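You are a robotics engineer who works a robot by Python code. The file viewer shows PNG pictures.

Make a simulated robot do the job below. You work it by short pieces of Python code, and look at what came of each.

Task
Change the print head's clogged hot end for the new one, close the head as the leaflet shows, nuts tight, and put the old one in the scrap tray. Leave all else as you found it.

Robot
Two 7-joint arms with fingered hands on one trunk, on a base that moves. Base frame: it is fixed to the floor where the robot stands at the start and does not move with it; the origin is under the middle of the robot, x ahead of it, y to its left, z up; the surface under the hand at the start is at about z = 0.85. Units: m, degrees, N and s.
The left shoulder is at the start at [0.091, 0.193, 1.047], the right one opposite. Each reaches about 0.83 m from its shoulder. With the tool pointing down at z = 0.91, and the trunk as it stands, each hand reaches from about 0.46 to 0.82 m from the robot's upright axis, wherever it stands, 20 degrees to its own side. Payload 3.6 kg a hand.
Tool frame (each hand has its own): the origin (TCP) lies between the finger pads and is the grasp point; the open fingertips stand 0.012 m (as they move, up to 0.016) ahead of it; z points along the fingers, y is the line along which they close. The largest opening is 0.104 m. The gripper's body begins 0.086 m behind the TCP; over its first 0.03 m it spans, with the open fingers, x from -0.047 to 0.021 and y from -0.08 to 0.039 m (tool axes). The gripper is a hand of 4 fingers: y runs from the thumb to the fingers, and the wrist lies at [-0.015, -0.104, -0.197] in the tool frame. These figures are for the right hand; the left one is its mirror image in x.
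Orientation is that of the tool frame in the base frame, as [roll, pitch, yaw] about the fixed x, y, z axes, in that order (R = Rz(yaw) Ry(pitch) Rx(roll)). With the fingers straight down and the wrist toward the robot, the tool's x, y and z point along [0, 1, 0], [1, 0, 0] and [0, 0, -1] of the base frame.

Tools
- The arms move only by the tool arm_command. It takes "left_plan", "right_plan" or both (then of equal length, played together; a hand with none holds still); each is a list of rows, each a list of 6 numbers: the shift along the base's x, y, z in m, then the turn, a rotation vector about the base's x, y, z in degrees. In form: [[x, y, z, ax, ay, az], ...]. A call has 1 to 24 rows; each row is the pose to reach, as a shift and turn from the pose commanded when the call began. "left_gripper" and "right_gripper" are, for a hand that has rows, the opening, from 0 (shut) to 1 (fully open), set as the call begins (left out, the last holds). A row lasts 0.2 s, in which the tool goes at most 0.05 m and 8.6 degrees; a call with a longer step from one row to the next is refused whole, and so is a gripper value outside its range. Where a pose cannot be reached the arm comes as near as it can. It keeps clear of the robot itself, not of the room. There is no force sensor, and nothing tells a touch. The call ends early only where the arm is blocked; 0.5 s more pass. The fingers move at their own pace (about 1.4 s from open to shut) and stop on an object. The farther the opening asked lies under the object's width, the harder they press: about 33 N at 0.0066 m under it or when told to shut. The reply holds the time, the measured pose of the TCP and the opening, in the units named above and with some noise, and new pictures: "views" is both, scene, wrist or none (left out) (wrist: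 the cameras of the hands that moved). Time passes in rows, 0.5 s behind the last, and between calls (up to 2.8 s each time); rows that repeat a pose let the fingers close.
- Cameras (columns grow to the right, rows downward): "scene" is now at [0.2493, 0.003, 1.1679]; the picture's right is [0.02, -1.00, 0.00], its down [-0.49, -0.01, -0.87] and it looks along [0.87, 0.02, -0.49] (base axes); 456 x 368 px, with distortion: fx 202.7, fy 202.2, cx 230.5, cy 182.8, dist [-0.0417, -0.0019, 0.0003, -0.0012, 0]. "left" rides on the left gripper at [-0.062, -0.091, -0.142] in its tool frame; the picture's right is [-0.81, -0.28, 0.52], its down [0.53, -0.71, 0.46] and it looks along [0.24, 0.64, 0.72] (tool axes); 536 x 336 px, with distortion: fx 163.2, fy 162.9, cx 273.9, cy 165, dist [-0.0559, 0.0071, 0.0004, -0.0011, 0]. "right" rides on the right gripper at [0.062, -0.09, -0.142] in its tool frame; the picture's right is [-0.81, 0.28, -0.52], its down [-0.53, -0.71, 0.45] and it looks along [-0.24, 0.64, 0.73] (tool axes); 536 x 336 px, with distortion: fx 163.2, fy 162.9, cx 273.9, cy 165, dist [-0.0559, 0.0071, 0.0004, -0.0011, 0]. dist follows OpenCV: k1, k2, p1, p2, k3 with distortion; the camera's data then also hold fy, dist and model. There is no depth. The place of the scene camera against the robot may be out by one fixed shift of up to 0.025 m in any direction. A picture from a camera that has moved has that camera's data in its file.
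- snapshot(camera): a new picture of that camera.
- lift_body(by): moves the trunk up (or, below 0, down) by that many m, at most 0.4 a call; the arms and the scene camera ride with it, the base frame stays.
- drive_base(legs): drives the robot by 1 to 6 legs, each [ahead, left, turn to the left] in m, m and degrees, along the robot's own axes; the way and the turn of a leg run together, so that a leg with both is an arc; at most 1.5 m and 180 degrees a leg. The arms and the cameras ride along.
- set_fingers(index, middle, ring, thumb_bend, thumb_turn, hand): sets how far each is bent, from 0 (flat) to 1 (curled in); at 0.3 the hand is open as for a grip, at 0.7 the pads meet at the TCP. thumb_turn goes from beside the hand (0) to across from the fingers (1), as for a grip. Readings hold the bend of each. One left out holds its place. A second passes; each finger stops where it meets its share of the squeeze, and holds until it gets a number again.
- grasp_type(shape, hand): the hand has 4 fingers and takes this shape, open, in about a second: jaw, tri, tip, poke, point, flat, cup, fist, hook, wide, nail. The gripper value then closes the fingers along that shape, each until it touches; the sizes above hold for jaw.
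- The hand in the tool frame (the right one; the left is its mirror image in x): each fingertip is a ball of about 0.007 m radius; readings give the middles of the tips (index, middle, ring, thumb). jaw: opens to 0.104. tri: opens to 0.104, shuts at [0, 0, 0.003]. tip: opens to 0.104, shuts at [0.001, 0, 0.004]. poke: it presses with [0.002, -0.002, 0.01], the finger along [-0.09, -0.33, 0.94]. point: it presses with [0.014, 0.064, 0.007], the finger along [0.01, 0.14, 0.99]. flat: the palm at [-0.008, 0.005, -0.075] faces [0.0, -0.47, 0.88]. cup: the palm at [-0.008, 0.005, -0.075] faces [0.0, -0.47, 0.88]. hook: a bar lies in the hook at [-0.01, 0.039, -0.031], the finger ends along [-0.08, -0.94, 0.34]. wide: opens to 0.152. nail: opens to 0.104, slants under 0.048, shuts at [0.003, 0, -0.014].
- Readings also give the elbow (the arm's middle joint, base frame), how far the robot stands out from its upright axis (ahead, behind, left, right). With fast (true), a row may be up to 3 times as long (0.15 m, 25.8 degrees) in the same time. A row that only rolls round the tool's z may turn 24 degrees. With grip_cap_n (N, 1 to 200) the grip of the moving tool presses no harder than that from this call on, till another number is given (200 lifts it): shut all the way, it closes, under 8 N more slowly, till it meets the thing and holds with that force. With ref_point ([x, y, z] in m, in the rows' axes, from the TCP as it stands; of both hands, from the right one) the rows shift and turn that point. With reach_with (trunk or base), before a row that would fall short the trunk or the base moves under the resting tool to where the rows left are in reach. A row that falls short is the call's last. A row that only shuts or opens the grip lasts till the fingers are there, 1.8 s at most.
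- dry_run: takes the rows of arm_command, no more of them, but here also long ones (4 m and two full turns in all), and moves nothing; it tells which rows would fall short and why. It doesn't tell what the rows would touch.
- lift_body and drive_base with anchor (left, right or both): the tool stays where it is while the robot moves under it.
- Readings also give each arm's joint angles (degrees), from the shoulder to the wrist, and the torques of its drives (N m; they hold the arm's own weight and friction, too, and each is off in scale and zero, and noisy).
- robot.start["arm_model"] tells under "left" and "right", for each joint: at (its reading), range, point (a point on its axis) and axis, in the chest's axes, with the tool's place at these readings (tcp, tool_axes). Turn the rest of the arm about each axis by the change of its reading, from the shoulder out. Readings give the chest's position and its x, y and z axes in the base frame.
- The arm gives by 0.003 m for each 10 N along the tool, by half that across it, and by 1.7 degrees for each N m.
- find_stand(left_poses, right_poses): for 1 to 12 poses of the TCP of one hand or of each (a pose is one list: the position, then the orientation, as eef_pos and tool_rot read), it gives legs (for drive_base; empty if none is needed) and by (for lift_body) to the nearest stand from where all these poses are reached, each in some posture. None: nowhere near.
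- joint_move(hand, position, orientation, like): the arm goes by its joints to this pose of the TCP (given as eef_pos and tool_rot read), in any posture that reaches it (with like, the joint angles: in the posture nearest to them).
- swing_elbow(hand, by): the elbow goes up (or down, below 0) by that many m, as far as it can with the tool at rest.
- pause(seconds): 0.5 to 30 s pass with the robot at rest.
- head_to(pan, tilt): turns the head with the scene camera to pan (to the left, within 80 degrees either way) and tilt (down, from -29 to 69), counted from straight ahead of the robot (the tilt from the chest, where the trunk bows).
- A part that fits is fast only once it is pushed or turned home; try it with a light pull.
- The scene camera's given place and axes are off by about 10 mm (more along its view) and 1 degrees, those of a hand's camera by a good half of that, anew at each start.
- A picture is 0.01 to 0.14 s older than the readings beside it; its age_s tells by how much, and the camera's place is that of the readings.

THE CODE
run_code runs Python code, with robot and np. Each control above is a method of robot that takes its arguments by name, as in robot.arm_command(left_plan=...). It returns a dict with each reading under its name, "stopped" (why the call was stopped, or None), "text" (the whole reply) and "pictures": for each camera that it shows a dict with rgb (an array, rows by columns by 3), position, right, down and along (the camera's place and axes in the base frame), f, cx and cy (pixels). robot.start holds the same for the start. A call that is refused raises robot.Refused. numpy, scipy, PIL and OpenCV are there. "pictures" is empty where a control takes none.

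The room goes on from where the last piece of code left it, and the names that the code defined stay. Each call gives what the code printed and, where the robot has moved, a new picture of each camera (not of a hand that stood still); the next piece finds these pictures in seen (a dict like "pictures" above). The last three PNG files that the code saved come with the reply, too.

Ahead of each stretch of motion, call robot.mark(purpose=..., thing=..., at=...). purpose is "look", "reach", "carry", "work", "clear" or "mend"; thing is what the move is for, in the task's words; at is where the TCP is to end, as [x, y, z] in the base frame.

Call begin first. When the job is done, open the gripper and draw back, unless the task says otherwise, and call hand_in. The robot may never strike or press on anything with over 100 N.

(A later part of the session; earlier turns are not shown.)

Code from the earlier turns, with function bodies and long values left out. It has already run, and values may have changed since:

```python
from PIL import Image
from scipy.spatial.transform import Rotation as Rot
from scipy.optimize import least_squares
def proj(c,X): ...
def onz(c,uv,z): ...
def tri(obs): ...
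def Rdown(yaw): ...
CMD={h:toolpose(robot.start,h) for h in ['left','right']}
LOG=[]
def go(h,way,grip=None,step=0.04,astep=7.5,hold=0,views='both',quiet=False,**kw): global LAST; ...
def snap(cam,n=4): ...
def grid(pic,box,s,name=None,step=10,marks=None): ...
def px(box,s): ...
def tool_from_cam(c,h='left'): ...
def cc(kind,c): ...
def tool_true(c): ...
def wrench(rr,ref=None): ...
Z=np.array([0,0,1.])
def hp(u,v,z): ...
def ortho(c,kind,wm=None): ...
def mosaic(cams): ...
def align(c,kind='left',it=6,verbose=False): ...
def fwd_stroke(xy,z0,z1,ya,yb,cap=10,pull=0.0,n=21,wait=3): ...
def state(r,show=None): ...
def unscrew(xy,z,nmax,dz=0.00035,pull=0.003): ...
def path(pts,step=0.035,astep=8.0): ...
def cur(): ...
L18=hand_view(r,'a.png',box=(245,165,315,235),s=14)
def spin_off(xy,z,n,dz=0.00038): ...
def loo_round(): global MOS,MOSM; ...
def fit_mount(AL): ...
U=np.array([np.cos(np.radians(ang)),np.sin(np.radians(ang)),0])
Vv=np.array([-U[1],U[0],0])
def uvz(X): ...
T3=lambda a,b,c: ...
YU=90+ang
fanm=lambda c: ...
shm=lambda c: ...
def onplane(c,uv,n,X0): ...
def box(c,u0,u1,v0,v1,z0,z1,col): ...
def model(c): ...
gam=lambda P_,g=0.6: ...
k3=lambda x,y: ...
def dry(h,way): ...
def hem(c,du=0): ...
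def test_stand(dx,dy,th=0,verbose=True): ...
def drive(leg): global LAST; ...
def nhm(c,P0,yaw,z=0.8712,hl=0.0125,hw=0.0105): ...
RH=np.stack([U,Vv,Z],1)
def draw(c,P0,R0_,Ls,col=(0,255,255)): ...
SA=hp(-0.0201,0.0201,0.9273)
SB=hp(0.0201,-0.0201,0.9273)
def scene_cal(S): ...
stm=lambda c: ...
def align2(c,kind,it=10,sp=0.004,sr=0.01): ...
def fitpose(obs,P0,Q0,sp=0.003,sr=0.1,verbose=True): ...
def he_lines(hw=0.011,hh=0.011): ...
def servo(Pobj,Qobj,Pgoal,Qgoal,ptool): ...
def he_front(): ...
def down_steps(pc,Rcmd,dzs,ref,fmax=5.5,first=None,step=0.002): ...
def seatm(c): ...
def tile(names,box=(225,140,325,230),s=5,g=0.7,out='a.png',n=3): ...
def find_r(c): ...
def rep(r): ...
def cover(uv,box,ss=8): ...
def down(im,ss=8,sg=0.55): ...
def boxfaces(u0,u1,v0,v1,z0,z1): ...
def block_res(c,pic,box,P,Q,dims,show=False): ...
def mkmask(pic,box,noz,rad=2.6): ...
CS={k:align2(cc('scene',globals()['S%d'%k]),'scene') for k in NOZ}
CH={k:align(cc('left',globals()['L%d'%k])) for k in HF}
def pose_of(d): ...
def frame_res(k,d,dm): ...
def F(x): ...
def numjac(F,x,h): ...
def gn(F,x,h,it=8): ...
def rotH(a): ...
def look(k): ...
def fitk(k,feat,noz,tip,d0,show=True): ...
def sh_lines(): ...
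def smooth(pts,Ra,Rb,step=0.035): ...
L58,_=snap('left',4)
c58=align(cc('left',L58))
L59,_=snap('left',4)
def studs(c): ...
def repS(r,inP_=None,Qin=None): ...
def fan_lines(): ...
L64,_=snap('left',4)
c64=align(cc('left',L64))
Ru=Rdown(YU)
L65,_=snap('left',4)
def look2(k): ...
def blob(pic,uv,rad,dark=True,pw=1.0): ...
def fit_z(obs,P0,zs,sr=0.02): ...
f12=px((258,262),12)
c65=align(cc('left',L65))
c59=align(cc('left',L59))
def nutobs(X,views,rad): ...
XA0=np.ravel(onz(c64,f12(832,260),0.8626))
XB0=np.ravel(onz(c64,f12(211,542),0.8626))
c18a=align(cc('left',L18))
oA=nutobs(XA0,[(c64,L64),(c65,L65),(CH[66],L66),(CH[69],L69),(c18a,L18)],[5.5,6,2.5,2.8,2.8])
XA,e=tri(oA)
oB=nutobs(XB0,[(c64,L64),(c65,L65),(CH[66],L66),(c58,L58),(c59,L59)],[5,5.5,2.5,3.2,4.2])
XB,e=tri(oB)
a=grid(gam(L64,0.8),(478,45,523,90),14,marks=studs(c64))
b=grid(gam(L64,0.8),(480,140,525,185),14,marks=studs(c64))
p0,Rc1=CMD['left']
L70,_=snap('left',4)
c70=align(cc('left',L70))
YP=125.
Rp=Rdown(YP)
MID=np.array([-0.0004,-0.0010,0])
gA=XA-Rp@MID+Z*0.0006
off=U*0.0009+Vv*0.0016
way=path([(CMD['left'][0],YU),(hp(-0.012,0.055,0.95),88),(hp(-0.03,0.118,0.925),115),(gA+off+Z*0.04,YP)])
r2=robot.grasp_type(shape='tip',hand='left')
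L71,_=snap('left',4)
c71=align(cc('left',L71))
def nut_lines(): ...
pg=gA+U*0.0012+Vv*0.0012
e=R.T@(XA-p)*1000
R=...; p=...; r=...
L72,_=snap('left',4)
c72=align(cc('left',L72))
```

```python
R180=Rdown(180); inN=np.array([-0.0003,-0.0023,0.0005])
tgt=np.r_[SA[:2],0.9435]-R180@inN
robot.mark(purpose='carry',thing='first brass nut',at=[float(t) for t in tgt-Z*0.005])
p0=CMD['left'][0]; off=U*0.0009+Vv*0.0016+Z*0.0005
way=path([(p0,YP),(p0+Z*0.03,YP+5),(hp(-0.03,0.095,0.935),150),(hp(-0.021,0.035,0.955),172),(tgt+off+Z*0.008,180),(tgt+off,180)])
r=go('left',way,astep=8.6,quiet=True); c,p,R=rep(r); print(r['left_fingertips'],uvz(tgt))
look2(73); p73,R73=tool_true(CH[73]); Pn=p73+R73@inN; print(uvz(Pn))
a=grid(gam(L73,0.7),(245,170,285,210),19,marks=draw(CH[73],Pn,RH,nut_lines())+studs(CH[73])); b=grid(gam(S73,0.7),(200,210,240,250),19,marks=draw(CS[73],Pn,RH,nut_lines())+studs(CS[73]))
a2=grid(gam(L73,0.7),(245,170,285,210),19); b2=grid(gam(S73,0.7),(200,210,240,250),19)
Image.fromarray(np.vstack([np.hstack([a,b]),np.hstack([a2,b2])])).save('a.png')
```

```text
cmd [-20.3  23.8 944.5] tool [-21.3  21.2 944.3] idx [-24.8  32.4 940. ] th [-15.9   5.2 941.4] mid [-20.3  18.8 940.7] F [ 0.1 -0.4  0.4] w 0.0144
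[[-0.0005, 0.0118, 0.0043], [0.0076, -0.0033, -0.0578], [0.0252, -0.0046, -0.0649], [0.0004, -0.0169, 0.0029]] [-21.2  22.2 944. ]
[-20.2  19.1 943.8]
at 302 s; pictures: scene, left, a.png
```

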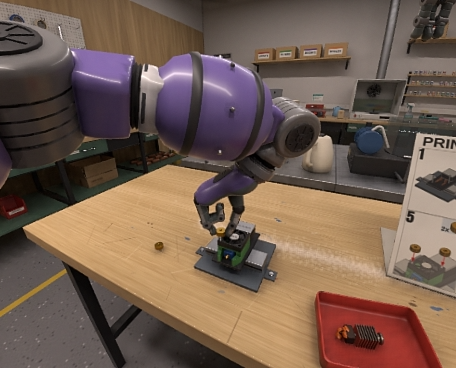

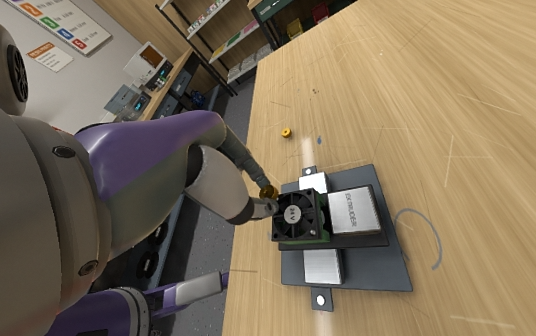

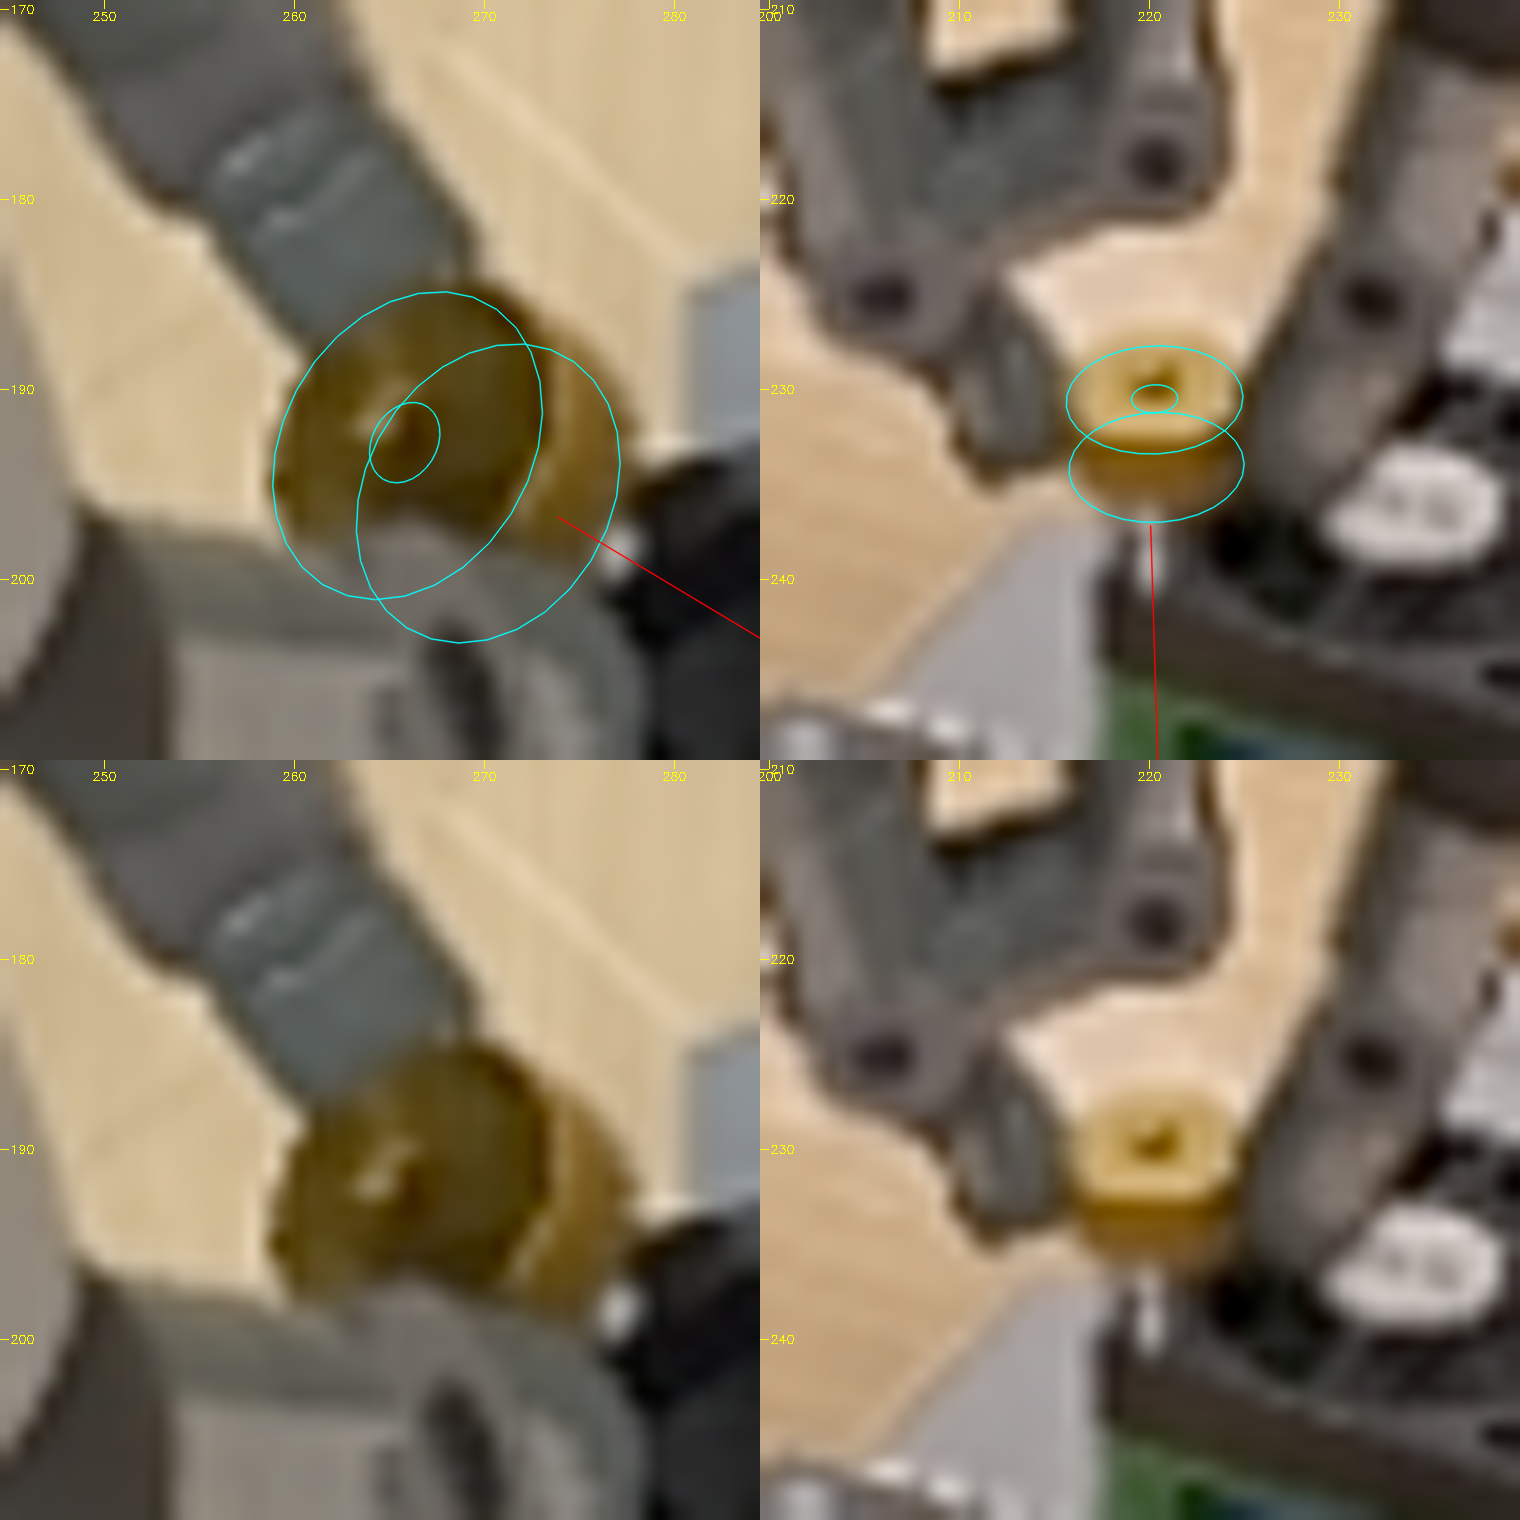

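```python
h19=px((245,170),19); s19=px((200,210),19)
def fit_nut(pts,P0,sr=0.04):
    t=np.linspace(0,2*np.pi,360)
    def f(d):
        Q=RH@Rot.from_rotvec([d[3],d[4],0]).as_matrix(); out=[d[3]/sr,d[4]/sr,(d[5]-0.0092)/0.0003,(d[6]-0.0085)/0.0004]
        for c,lev,uvs,sg in pts:
            ring=proj(c,P0+d[:3]+np.c_[d[5]*np.cos(t),d[5]*np.sin(t),0*t-lev*d[6]]@Q.T); cen=ring.mean(0)
            ang=np.arctan2(*(ring-cen).T[::-1]); rad=np.linalg.norm(ring-cen,axis=1)
            for uv in uvs:
                e=np.array(uv)-cen; out.append((np.linalg.norm(e)-np.interp(np.arctan2(e[1],e[0]),ang,rad,period=2*np.pi))/sg)
        return np.array(out)
    s=least_squares(f,np.r_[np.zeros(5),.0092,.0085],x_scale=[.001]*3+[.02]*2+[.001]*2,diff_step=None)
    sd=np.sqrt(np.diag(np.linalg.inv(s.jac.T@s.jac))); P=P0+s.x[:3]; Q=RH@Rot.from_rotvec([s.x[3],s.x[4],0]).as_matrix()
    print('top',uvz(P),'tilt',np.degrees(s.x[3:5]).round(1),'R,h',(s.x[5:]*1000).round(1),'sd',(sd[:3]*1000).round(2),np.degrees(sd[3:5]).round(1),'bottom',uvz(P-Q[:,2]*0.0122),'rms',np.sqrt((s.fun**2).mean()).round(2))
    return P,Q
lab=proj(CS[73],hp(0,0,0.9226)[None]).ravel(); lb=blob(S73,lab,5.5,False); print('scene label bias',lb-lab)
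lab=proj(CH[73],hp(0,0,0.9226)[None]).ravel(); lb=blob(L73,lab,10,False); print('hand label bias',lb-lab)
pts=[(CH[73],0,[h19(*q) for q in [(272,475),(290,385),(455,280),(520,310),(550,400),(540,480),(505,535),(285,535)]],0.3),
     (CH[73],1,[h19(*q) for q in [(600,350),(637,430),(635,490)]],0.3),
     (CS[73],0,[s19(*q) for q in [(395,328),(330,355),(462,358),(310,400),(482,400),(395,441),(345,436),(445,436)]],0.3),
     (CS[73],1,[s19(*q) for q in [(395,512),(335,495),(460,495)]],0.4)]
PN,QN=fit_nut(pts,Pn); print('in tool',(R73.T@(PN-p73)*1000).round(1))
print('hand only'); fit_nut(pts[:2],Pn)
```

```text
scene label bias [0.7256 0.115 ]
hand label bias [-0.2407  0.777 ]
top [-19.3  19.2 944.5] tilt [1.6 0.1] R,h [9.3 8.8] sd [0.14 0.21 0.21] [1.5 1.1] bottom [-19.3  19.6 932.3] rms 0.65
in tool [-1.2 -2.5 -0.2]
hand only
top [-16.2  16.9 949.1] tilt [ 1.5 -1.2] R,h [9.1 8.6] sd [1.88 2.74 4.02] [1.7 1.5] bottom [-16.   17.2 937. ] rms 0.44
at 302 s; pictures: none, as the robot has not moved
```

```python
a=grid(gam(L73,0.6),(262,182,327,247),12,marks=draw(CH[73],hp(0,0,0.9222),RH,fan_lines())+[(proj(CH[73],np.array([SA,SB])),(255,0,0))]); b=grid(gam(S73,0.6),(210,220,258,268),16,marks=draw(CS[73],hp(0,0,0.9222),RH,fan_lines())+[(proj(CS[73],np.array([SA,SB])),(255,0,0))])
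Image.fromarray(np.hstack([a[:768],b])).save('a.png')
c=align(cc('left',L73),it=12,verbose=True); print(uvz(tool_true(c)[0]),uvz(tool_from_cam(L73)[0]))
```

```text
align [ 0.05 -0.05 -0.02 -2.56  1.4  -0.34] sd [0.04 0.04 0.03 0.12 0.12 0.06] ncc 0.78 157674
[-21.3  21.2 944.3] [-21.3  21.6 944.5]
at 302 s; pictures: a.png
```

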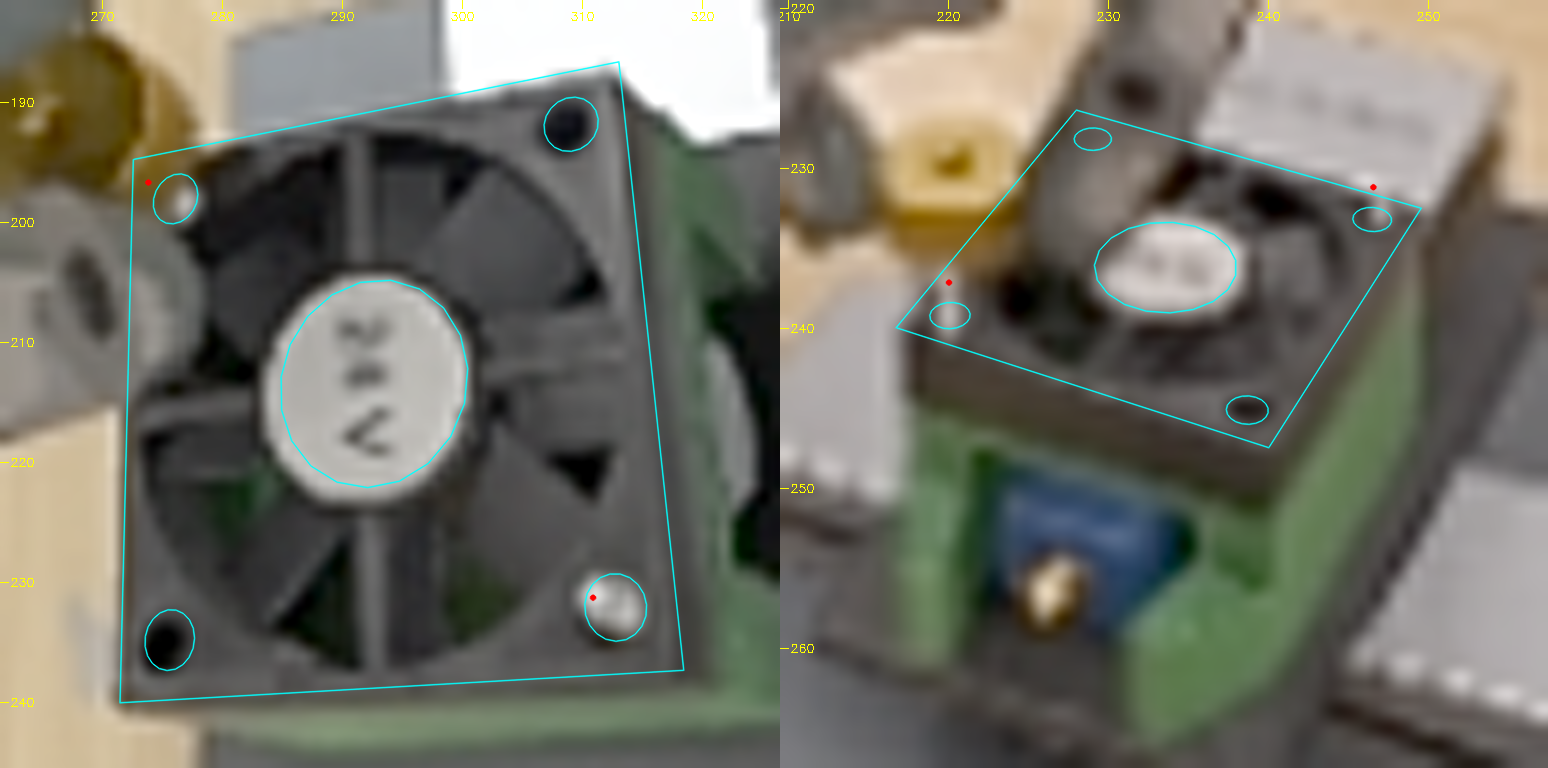

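```python
inS=R73.T@(PN-p73); QinS=R73.T@QN
p1=CMD['left'][0]-U*0.0006+Vv*0.0005
r=go('left',[(p1-Z*0.003,R180)],quiet=True); c,p,R=repS(r)
e=np.r_[(SA-(p+R@inS-R@QinS[:,2]*0.0122))[:2],0]; print('miss',(RH.T@e*1000).round(1))
p1=p1+0.7*e
r=go('left',[(p1-Z*0.0045,R180),(p1-Z*0.0075,R180,0.0015)],quiet=True); c,p,R=repS(r)
look2(74)
a2=grid(gam(L74,0.7),(245,170,285,210),19); b2=grid(gam(S74,0.7),(200,210,240,250),19)
Image.fromarray(np.hstack([a2,b2])).save('a.png')
```

```text
cmd [-20.9  24.3 941.5] tool [-21.6  22.  941. ] thing [-19.6  20.  941.2] [ 1.6  0.1 -0.1] F [-0.2 -0.2  0.6] [-0.0005, 0.0118, 0.0043] [0.0004, -0.0169, 0.0029]
miss [-0.5 -0.3  0. ]
cmd [-21.2  24.1 937. ] tool [-22.   22.2 937.4] thing [-19.9  20.3 937.6] [ 1.7  0.1 -0.1] F [-0.  -0.7  3. ] [-0.0007, 0.0113, 0.0039] [0.0, -0.0178, 0.0024]
at 303 s; pictures: scene, left, a.png
```

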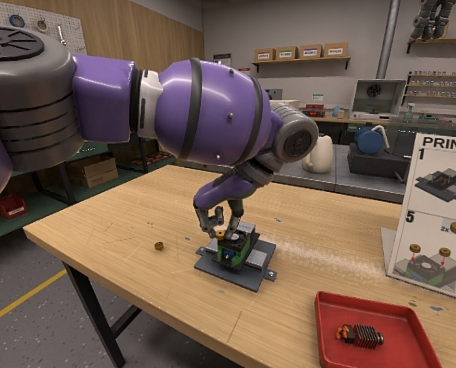

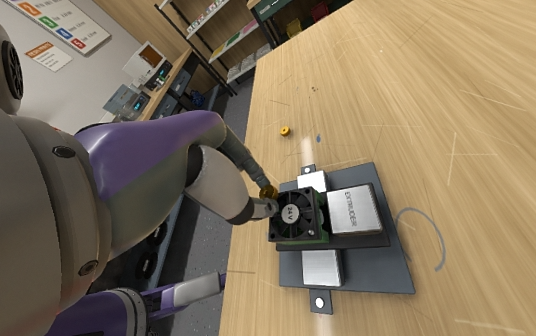

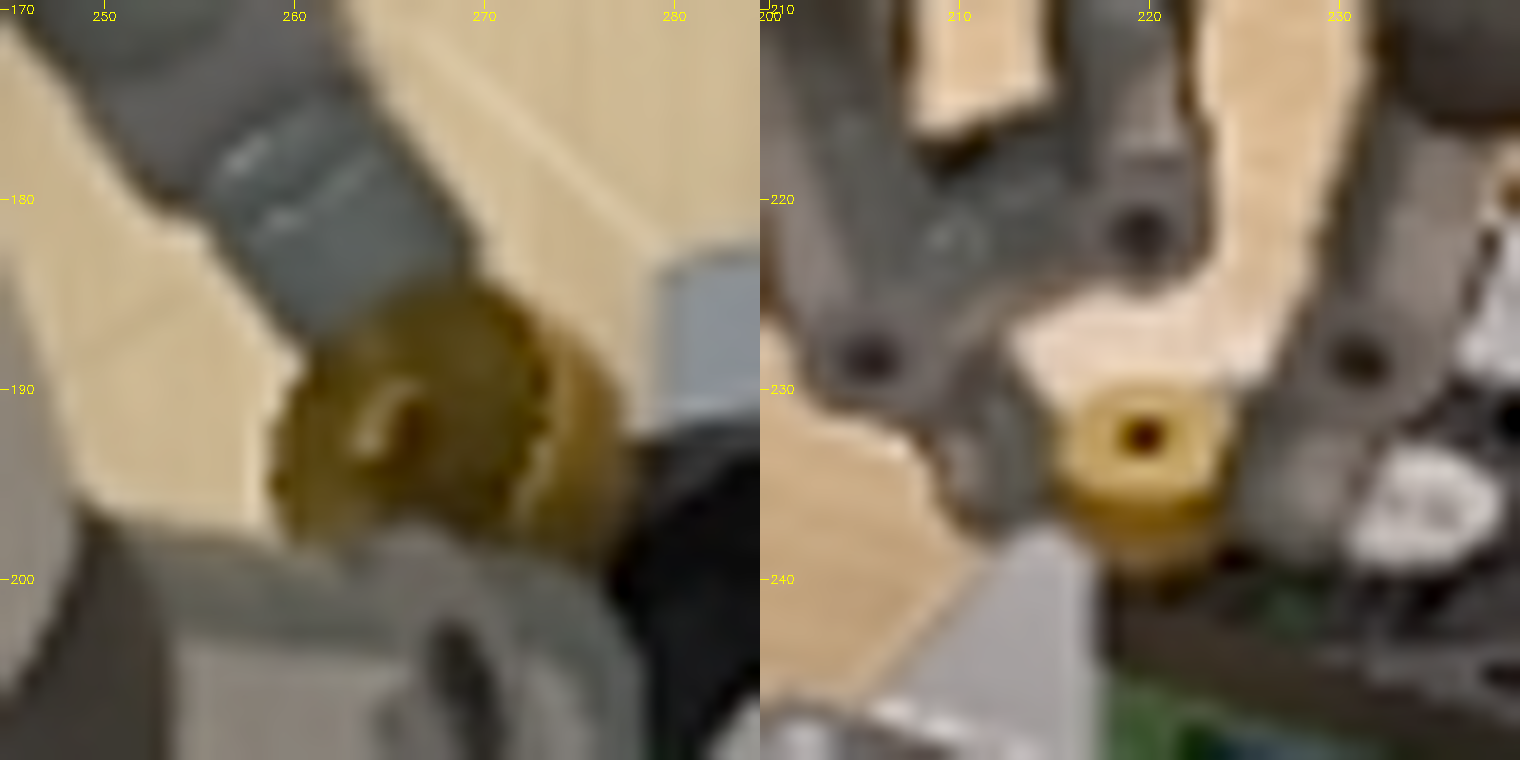

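```python
p0=CMD['left'][0]
robot.mark(purpose='work',thing='first brass nut',at=[float(t) for t in p0])
ecc=inS*[1,1,0]; axA=p0+R180@ecc; print('cmd axis',uvz(axA))
ys=np.linspace(180,0,22)[1:]
way=[(axA-Rdown(y)@ecc-Z*0.0005*(180-y)/180,Rdown(y)) for y in ys]
r=go('left',way,astep=8.6,quiet=True); c,p,R=repS(r); print(wrench(r).round(2))
look2(75)
a2=grid(gam(L75,0.7),(245,170,285,210),19); b2=grid(gam(S75,0.7),(200,210,240,250),19)
Image.fromarray(np.hstack([a2,b2])).save('a.png')
```

```text
cmd axis [-19.2  22.1 937. ]
cmd [-17.2  20.2 936.5] tool [-19.1  18.7 937.1] thing [-21.1  20.7 937.4] [ -0.4   2.9 179.9] F [ 3.  -0.8  0.2] [-0.0006, 0.0112, 0.0043] [0.0002, -0.0172, 0.0019]
[ 2.57 -1.82  0.2   0.01 -0.01  0.07]
at 308 s; pictures: scene, left, a.png
```

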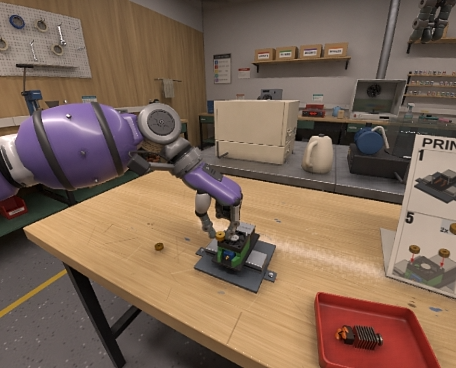

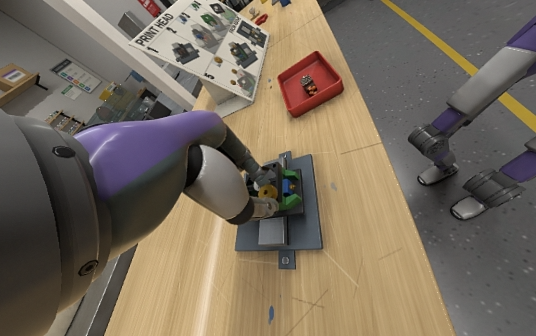

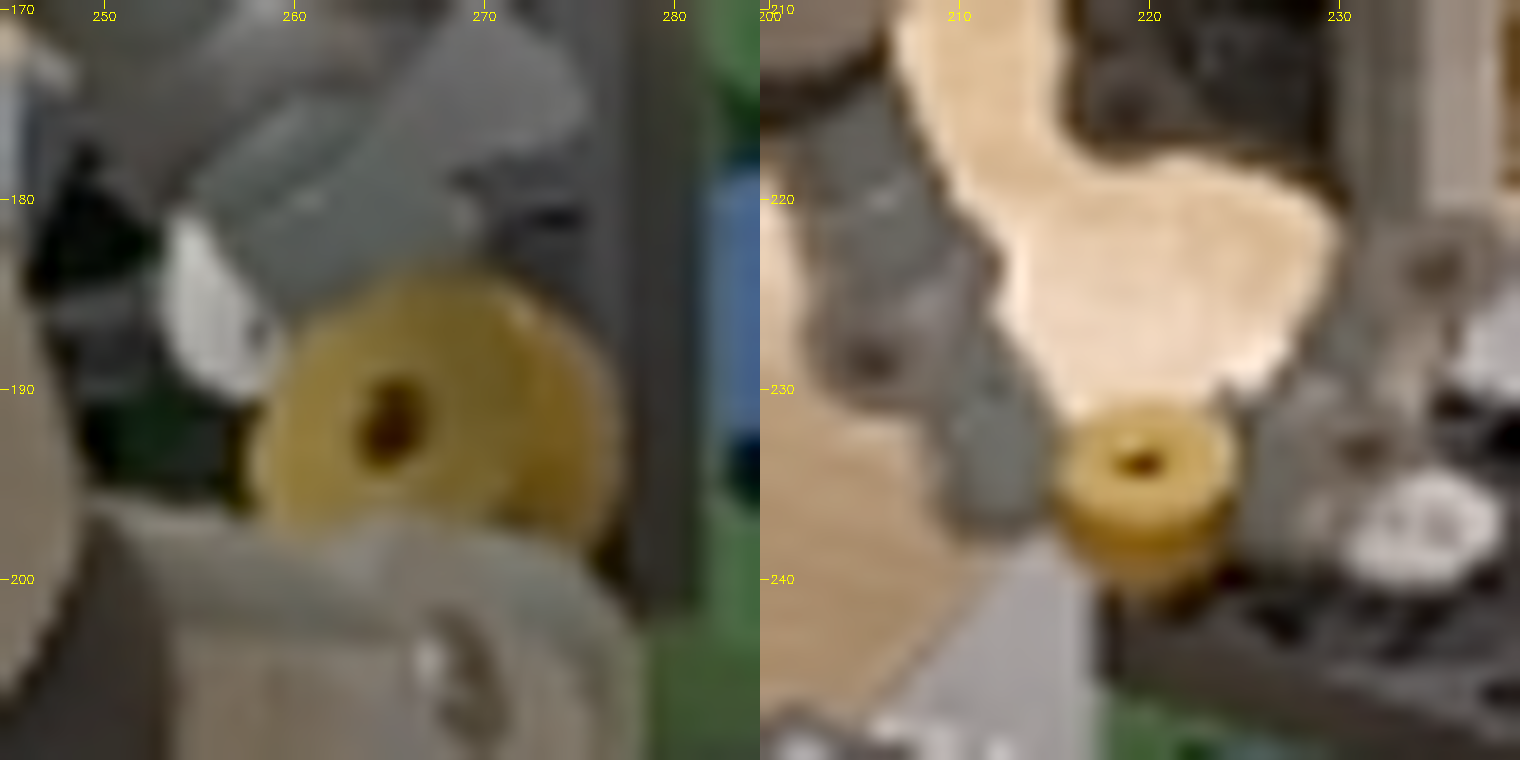

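```python
p0,R0c=CMD['left']
r=go('left',[(p0+Z*0.0028,R0c)],quiet=True); c,p,R=repS(r); print(wrench(r).round(2))
```

```text
cmd [-17.2  20.2 939.3] tool [-19.   18.7 937.8] thing [-21.   20.6 938. ] [ -0.2   2.8 180. ] F [ 1.8 -0.5 -3. ] [-0.0006, 0.0112, 0.0043] [0.0002, -0.0172, 0.0019]
[ 1.51 -1.1  -3.01 -0.04  0.02 -0.04]
at 308 s; pictures: scene
```

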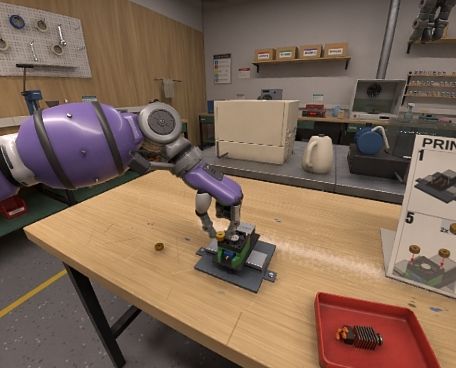

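```python
ECC=np.array([-0.0003,-0.0013,0])
def stroke(ax,z0,z1,cap=10,ya=180,yb=0,yfrom=None,verbose=True):
    pa,Ra=CMD['left']; y0=np.degrees(np.arctan2(Ra[1,0],Ra[0,0])) if yfrom is None else yfrom
    if y0<-90: y0+=360
    ps=np.r_[ax[:2],z0]-Rdown(ya)@ECC
    n=int(np.ceil(abs(ya-y0)/15.01))
    way=[(pa+(ps-pa)*0.3,Ra),(ps,Ra)]+[(ps,Rdown(y)) for y in np.linspace(y0,ya,n+1)[1:]]
    r=go('left',way,grip=0.31,astep=24,quiet=True)
    c=align(cc('left',r['pictures']['left'])); p,R=tool_true(c)
    if verbose: print('  open: tool',uvz(p),'cmd',uvz(ps),'F',(RH.T@wrench(r)[:3]).round(1))
    n=int(np.ceil(abs(ya-yb)/8.58)); ys=np.linspace(ya,yb,n+1)[1:]
    way=[(ps,Rdown(ya))]*3+[(np.r_[ax[:2],z0+(z1-z0)*(ya-y)/(ya-yb)]-Rdown(y)@ECC,Rdown(y)) for y in ys]
    r2=go('left',way,grip=0.0,astep=8.6,grip_cap_n=cap,quiet=True)
    c=align(cc('left',r2['pictures']['left'])); p,R=tool_true(c); w=wrench(r2); T=r2['left_fingertips']
    yaw=np.degrees(np.arctan2(R[1,0],R[0,0]))
    print('turned: tool',uvz(p),'cmd',uvz(CMD['left'][0]),'yaw',yaw.round(1),'F',(RH.T@w[:3]).round(1),'Mz',w[5].round(2),T[0],T[3],r2['left_grip_width'])
    return r,r2
AXA=hp(-0.0189,0.0219,0); zc=0.9375
for k in range(2,5):
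    r1,r2=stroke(AXA,zc,zc-0.0004); zc-=0.0004
    if abs(r2['left_fingertips'][3][0])>0.003 or r2['stopped']: break
look2(76)
a2=grid(gam(L76,0.7),(245,170,285,210),19); b2=grid(gam(S76,0.7),(200,210,240,250),19)
Image.fromarray(np.hstack([a2,b2])).save('a.png')
```

```text
open: tool [-20.4  21.9 937.4] cmd [-19.6  23.  937.5] F [ 0.4 -0.3  0.8]
turned: tool [-20.3  18.7 936.9] cmd [-18.2  20.8 937.1] yaw -0.1 F [-0.3  0.3  0.2] Mz 0.05 [-0.0007, 0.0131, 0.0042] [0.0005, -0.0156, 0.0015] 0.0164
  open: tool [-20.   22.  936.9] cmd [-19.6  23.  937.1] F [-0.1 -0.3  1.1]
turned: tool [-20.4  18.7 936.3] cmd [-18.2  20.8 936.7] yaw 0.0 F [-0.5  0.1  1.6] Mz -0.1 [-0.0013, 0.013, 0.0051] [0.0011, -0.0159, 0.0033] 0.0095
  open: tool [-20.1  22.  936.3] cmd [-19.6  23.  936.7] F [-0.2 -0.   0.6]
turned: tool [-20.1  19.2 935.9] cmd [-18.2  20.8 936.3] yaw 0.1 F [-0.4  0.6 -0.4] Mz 0.02 [0.0007, 0.0131, 0.0041] [0.0002, -0.0158, 0.0031] 0.0126
at 338 s; pictures: scene, a.png
```

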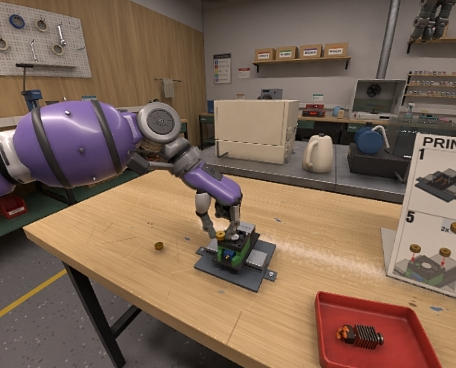

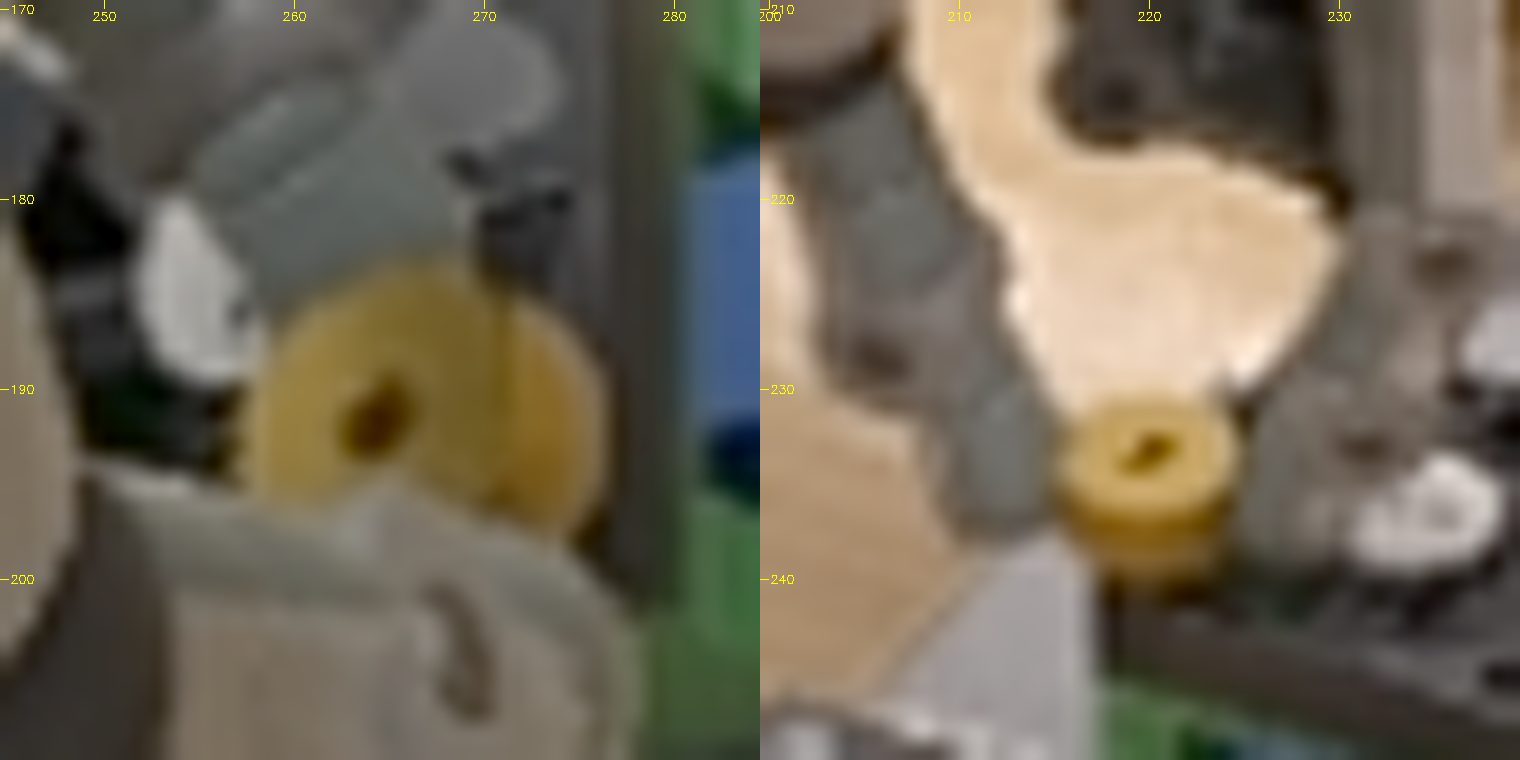

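```python
def nut_z(pic,c,S_,z0=0.936):
    uv=proj(c,np.r_[S_[:2],z0][None]).ravel(); b=blob(pic,uv,3.0)
    zs=np.linspace(0.93,0.944,141); P=proj(c,np.c_[np.tile(S_[:2],(141,1)),zs]); d=np.linalg.norm(P-b,axis=1)
    return round(zs[d.argmin()]*1000,1),d.min().round(2)
for i,(k,pic,r) in enumerate(LOG):
    if k=='left' and r['left_shape']=='tip' and (r['clock']>303 or 24<r['clock']<100) and abs(r['left_tool_rot'][2])<30:
        c=align(cc('left',pic)); print(i,round(r['clock'],1),nut_z(pic,c,SA),r['left_grip_width'])
```

```text
22 25.5 (np.float64(934.8), np.float64(0.06)) 0.0321
24 26.3 (np.float64(935.2), np.float64(0.03)) 0.0186
34 38.9 (np.float64(935.3), np.float64(0.05)) 0.0329
36 40.9 (np.float64(935.6), np.float64(0.31)) 0.0166
42 49.6 (np.float64(935.5), np.float64(0.03)) 0.0327
46 58.9 (np.float64(936.5), np.float64(0.12)) 0.0312
50 68.3 (np.float64(936.7), np.float64(0.15)) 0.0324
54 77.8 (np.float64(936.9), np.float64(0.24)) 0.0329
58 87.1 (np.float64(937.3), np.float64(0.23)) 0.0304
62 96.4 (np.float64(937.7), np.float64(0.18)) 0.0324
236 307.9 (np.float64(937.5), np.float64(0.12)) 0.0144
238 308.4 (np.float64(937.4), np.float64(0.02)) 0.0144
242 318.0 (np.float64(936.8), np.float64(0.13)) 0.0164
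246 328.3 (np.float64(936.8), np.float64(0.09)) 0.0095
250 338.5 (np.float64(936.2), np.float64(0.08)) 0.0126
at 338 s; pictures: none, as the robot has not moved
```

```python
AXA=hp(-0.0188,0.0221,0)
for k in range(5,8):
    r1,r2=stroke(AXA,0.9363,0.9360,cap=12)
    pic=r2['pictures']['left']; print(k,nut_z(pic,align(cc('left',pic)),SA))
    if abs(r2['left_fingertips'][3][0])>0.003 or r2['stopped']: break
look2(77); print(nut_z(L77,CH[77],SA))
a2=grid(gam(L77,0.7),(245,170,285,210),19); b2=grid(gam(S77,0.7),(200,210,240,250),19)
Image.fromarray(np.hstack([a2,b2])).save('a.png')
```

```text
open: tool [-21.   22.6 935.6] cmd [-19.5  23.2 936.3] F [-0.2 -0.1  0.3]
turned: tool [-19.9  19.1 935.6] cmd [-18.1  21.  936. ] yaw -0.2 F [ 1.6 -2.7 -0.9] Mz 0.05 [-0.0002, 0.013, 0.0041] [-0.0005, -0.0161, 0.0027] 0.0116
5 (np.float64(936.1), np.float64(0.19))
  open: tool [-21.   22.2 935.3] cmd [-19.5  23.2 936.3] F [-0.3 -0.3  0.8]
turned: tool [-19.5  19.  935.3] cmd [-18.1  21.  936. ] yaw -0.2 F [ 0.7  0.2 -0.5] Mz 0.0 [-0.0015, 0.0122, 0.0048] [-0.0001, -0.0154, 0.0033] 0.0132
6 (np.float64(936.0), np.float64(0.12))
  open: tool [-20.8  21.6 935.6] cmd [-19.5  23.2 936.3] F [-0.4  0.3 -0. ]
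turned: tool [-19.2  18.8 935.9] cmd [-18.1  21.  936. ] yaw -0.2 F [ 2.9  1.  -0.2] Mz 0.06 [-0.003, 0.0119, 0.0047] [-0.0006, -0.0158, 0.0033] 0.0134
7 (np.float64(935.4), np.float64(0.05))
(np.float64(935.4), np.float64(0.04))
at 370 s; pictures: scene, a.png
```

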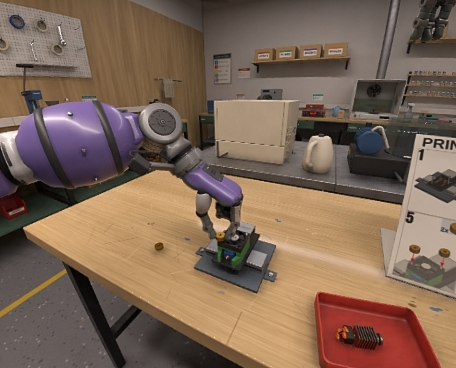

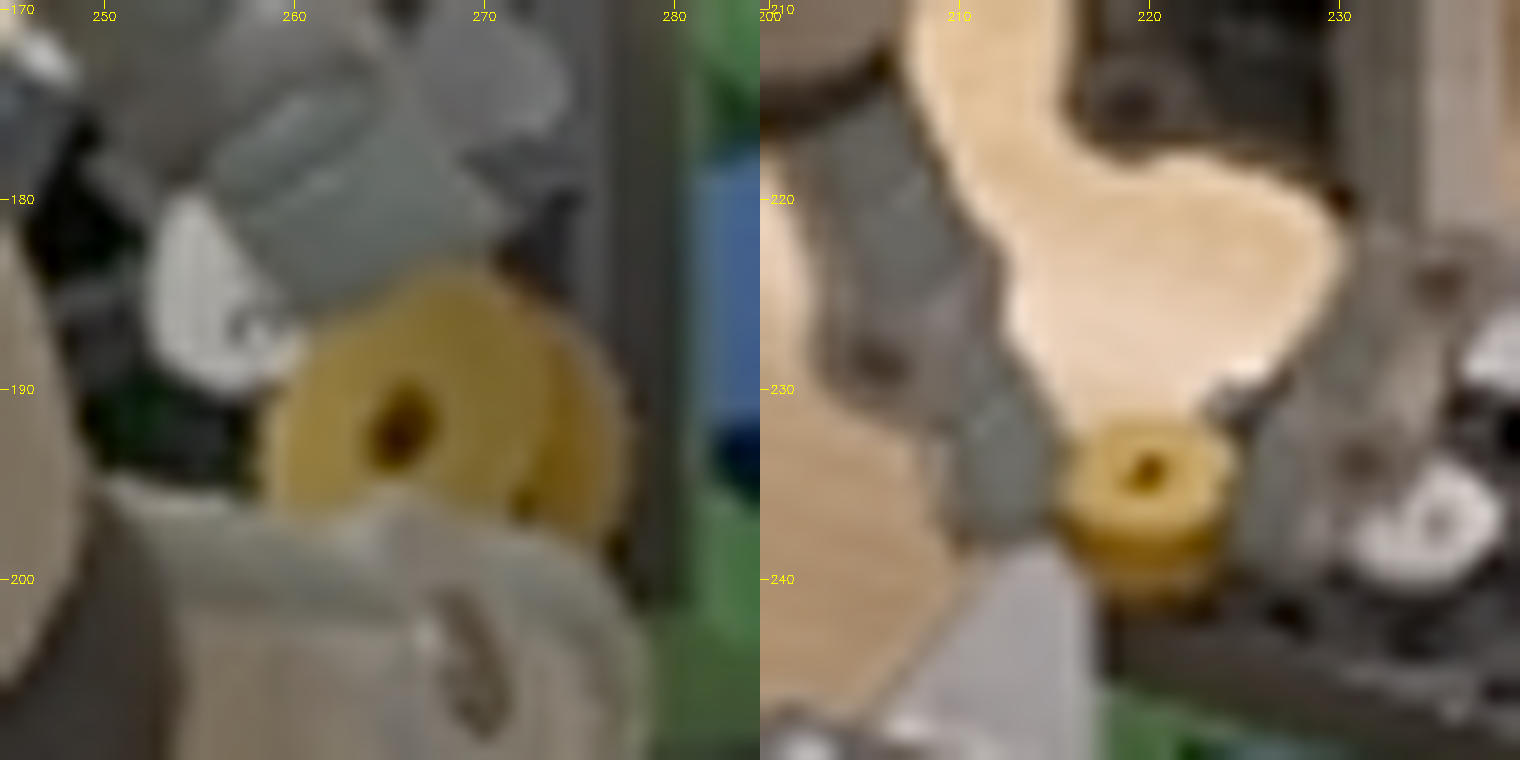

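```python
def swing_back(ax,z0,ya=180):
    pa,Ra=CMD['left']; y0=np.degrees(np.arctan2(Ra[1,0],Ra[0,0]))
    if y0<-90: y0+=360
    ps=np.r_[ax[:2],z0]-Rdown(ya)@ECC
    n=int(np.ceil(abs(ya-y0)/15.01))
    way=[(pa+(ps-pa)*0.3,Ra),(ps,Ra)]+[(ps,Rdown(y)) for y in np.linspace(y0,ya,n+1)[1:]]
    r=go('left',way,grip=0.31,astep=24,quiet=True)
    c=align(cc('left',r['pictures']['left'])); p,R=tool_true(c)
    print('  open: tool',uvz(p),'cmd',uvz(ps),'F',(RH.T@wrench(r)[:3]).round(1)); return r
def turn(ax,z,ya,yb,cap,first=False,S_=None):
    n=int(np.ceil(abs(ya-yb)/8.58)); ys=np.linspace(ya,yb,n+1)[1:]
    way=([CMD['left']]*3 if first else [])+[(np.r_[ax[:2],z]-Rdown(y)@ECC,Rdown(y)) for y in ys]
    kw=dict(grip=0.0,grip_cap_n=cap) if first else {}
    r2=go('left',way,astep=8.6,quiet=True,**kw)
    pic=r2['pictures']['left']; c=align(cc('left',pic)); p,R=tool_true(c); w=wrench(r2); T=r2['left_fingertips']
    yaw=np.degrees(np.arctan2(R[1,0],R[0,0]))
    print('turned: tool',uvz(p),'cmd',uvz(CMD['left'][0]),'yaw',yaw.round(1),'Ftool',(R.T@w[:3]).round(1),'Mz',w[5].round(2),T[0],T[3],'nut',nut_z(pic,c,S_)[0])
    return r2
AXA=hp(-0.0189,0.0221,0)
swing_back(AXA,0.9360)
r=turn(AXA,0.9358,180,90,18,True,SA)
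drag=lambda r: r['left_fingertips'][0][0]-r['left_fingertips'][3][0]
if drag(r)<0.004: r=turn(AXA,0.9357,90,0,18,False,SA)
look2(78); print(nut_z(L78,CH[78],SA))
a2=grid(gam(L78,0.7),(245,170,285,210),19); b2=grid(gam(S78,0.7),(200,210,240,250),19)
Image.fromarray(np.hstack([a2,b2])).save('a.png')
```

```text
open: tool [-20.7  21.8 936.1] cmd [-19.6  23.2 936. ] F [-0.1 -0.   0.5]
turned: tool [-19.4  21.1 935.4] cmd [-17.8  22.8 935.8] yaw 89.7 Ftool [2.4 0.1 1.4] Mz 0.05 [-0.0003, 0.0131, 0.0036] [-0.0029, -0.0156, 0.0023] nut 934.8
turned: tool [-20.1  19.  935.2] cmd [-18.2  21.  935.7] yaw 0.1 Ftool [ 0.2 -0.5  0.2] Mz 0.05 [-0.0006, 0.0128, 0.004] [0.0002, -0.0153, 0.0036] nut 935.1
(np.float64(935.1), np.float64(0.13))
at 381 s; pictures: scene, a.png
```

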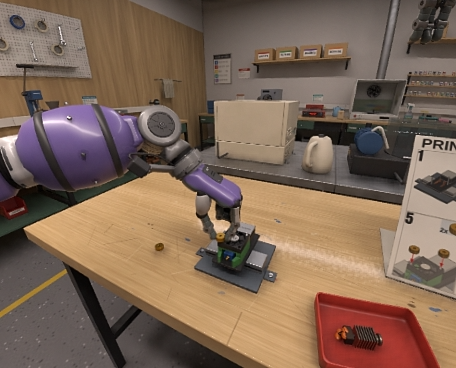

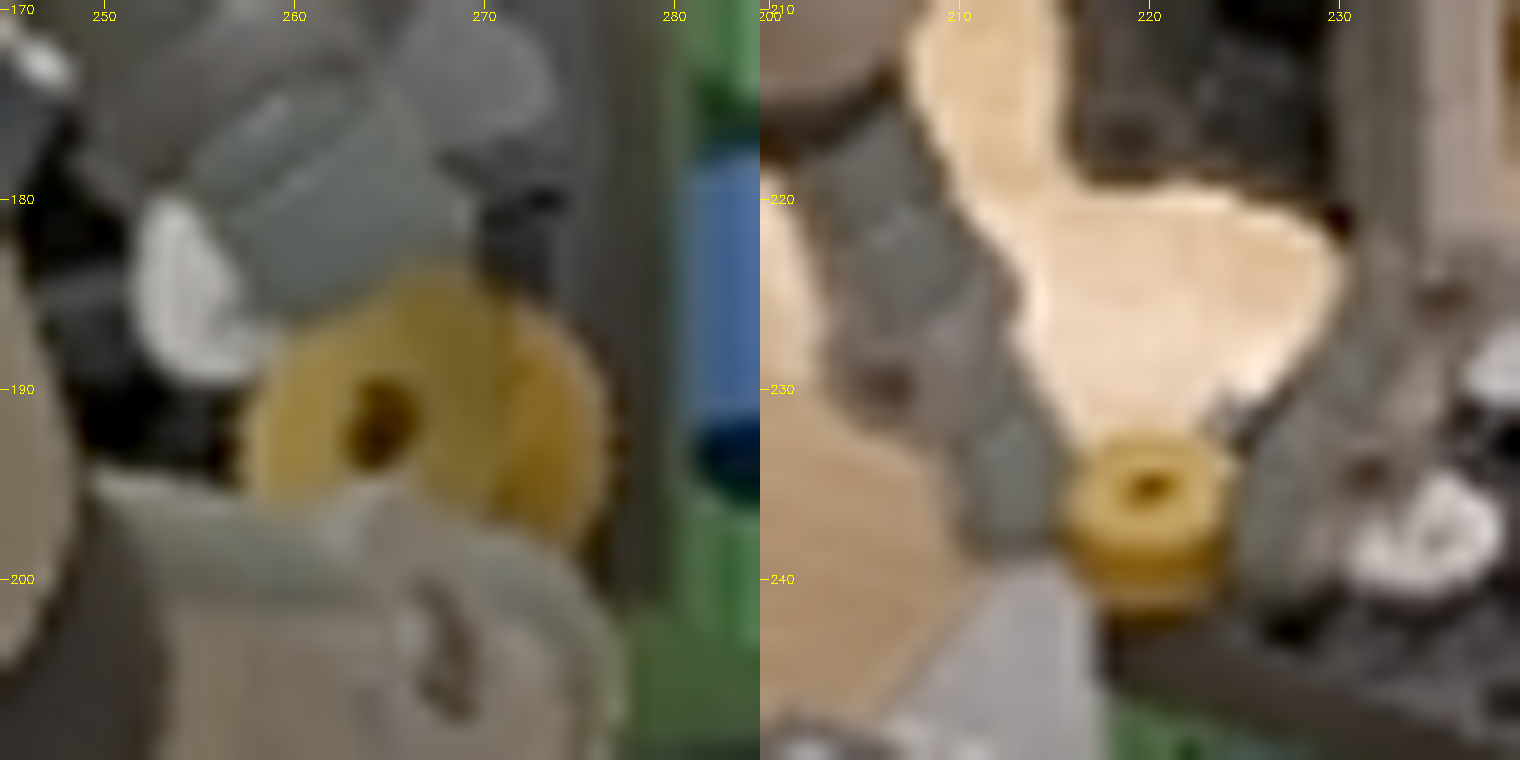

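```python
swing_back(AXA,0.9359)
first=True
for ya,yb in [(180,120),(120,60),(60,0)]:
    r=turn(AXA,0.9357,ya,yb,18,first,SA); first=False
    if drag(r)>0.004: break
look2(79); print(nut_z(L79,CH[79],SA))
a2=grid(gam(L79,0.7),(245,170,285,210),19); b2=grid(gam(S79,0.7),(200,210,240,250),19)
Image.fromarray(np.hstack([a2,b2])).save('a.png')
```

```text
open: tool [-20.6  22.1 935.2] cmd [-19.6  23.2 935.9] F [0.4 0.2 0.1]
turned: tool [-19.8  21.8 935.4] cmd [-18.3  23.3 935.7] yaw 120.2 Ftool [ 4.1 -1.1 -0.3] Mz 0.12 [-0.0006, 0.0113, 0.0047] [-0.0038, -0.0158, 0.0033] nut 936.6
turned: tool [-18.8  18.  935.7] cmd [-17.6  22.2 935.7] yaw 59.7 Ftool [-3.8 -0.1  1.5] Mz 0.18 [-0.0006, 0.0113, 0.0047] [-0.0048, -0.0158, 0.0024] nut 935.5
(np.float64(935.5), np.float64(1.14))
at 390 s; pictures: scene, left, a.png
```

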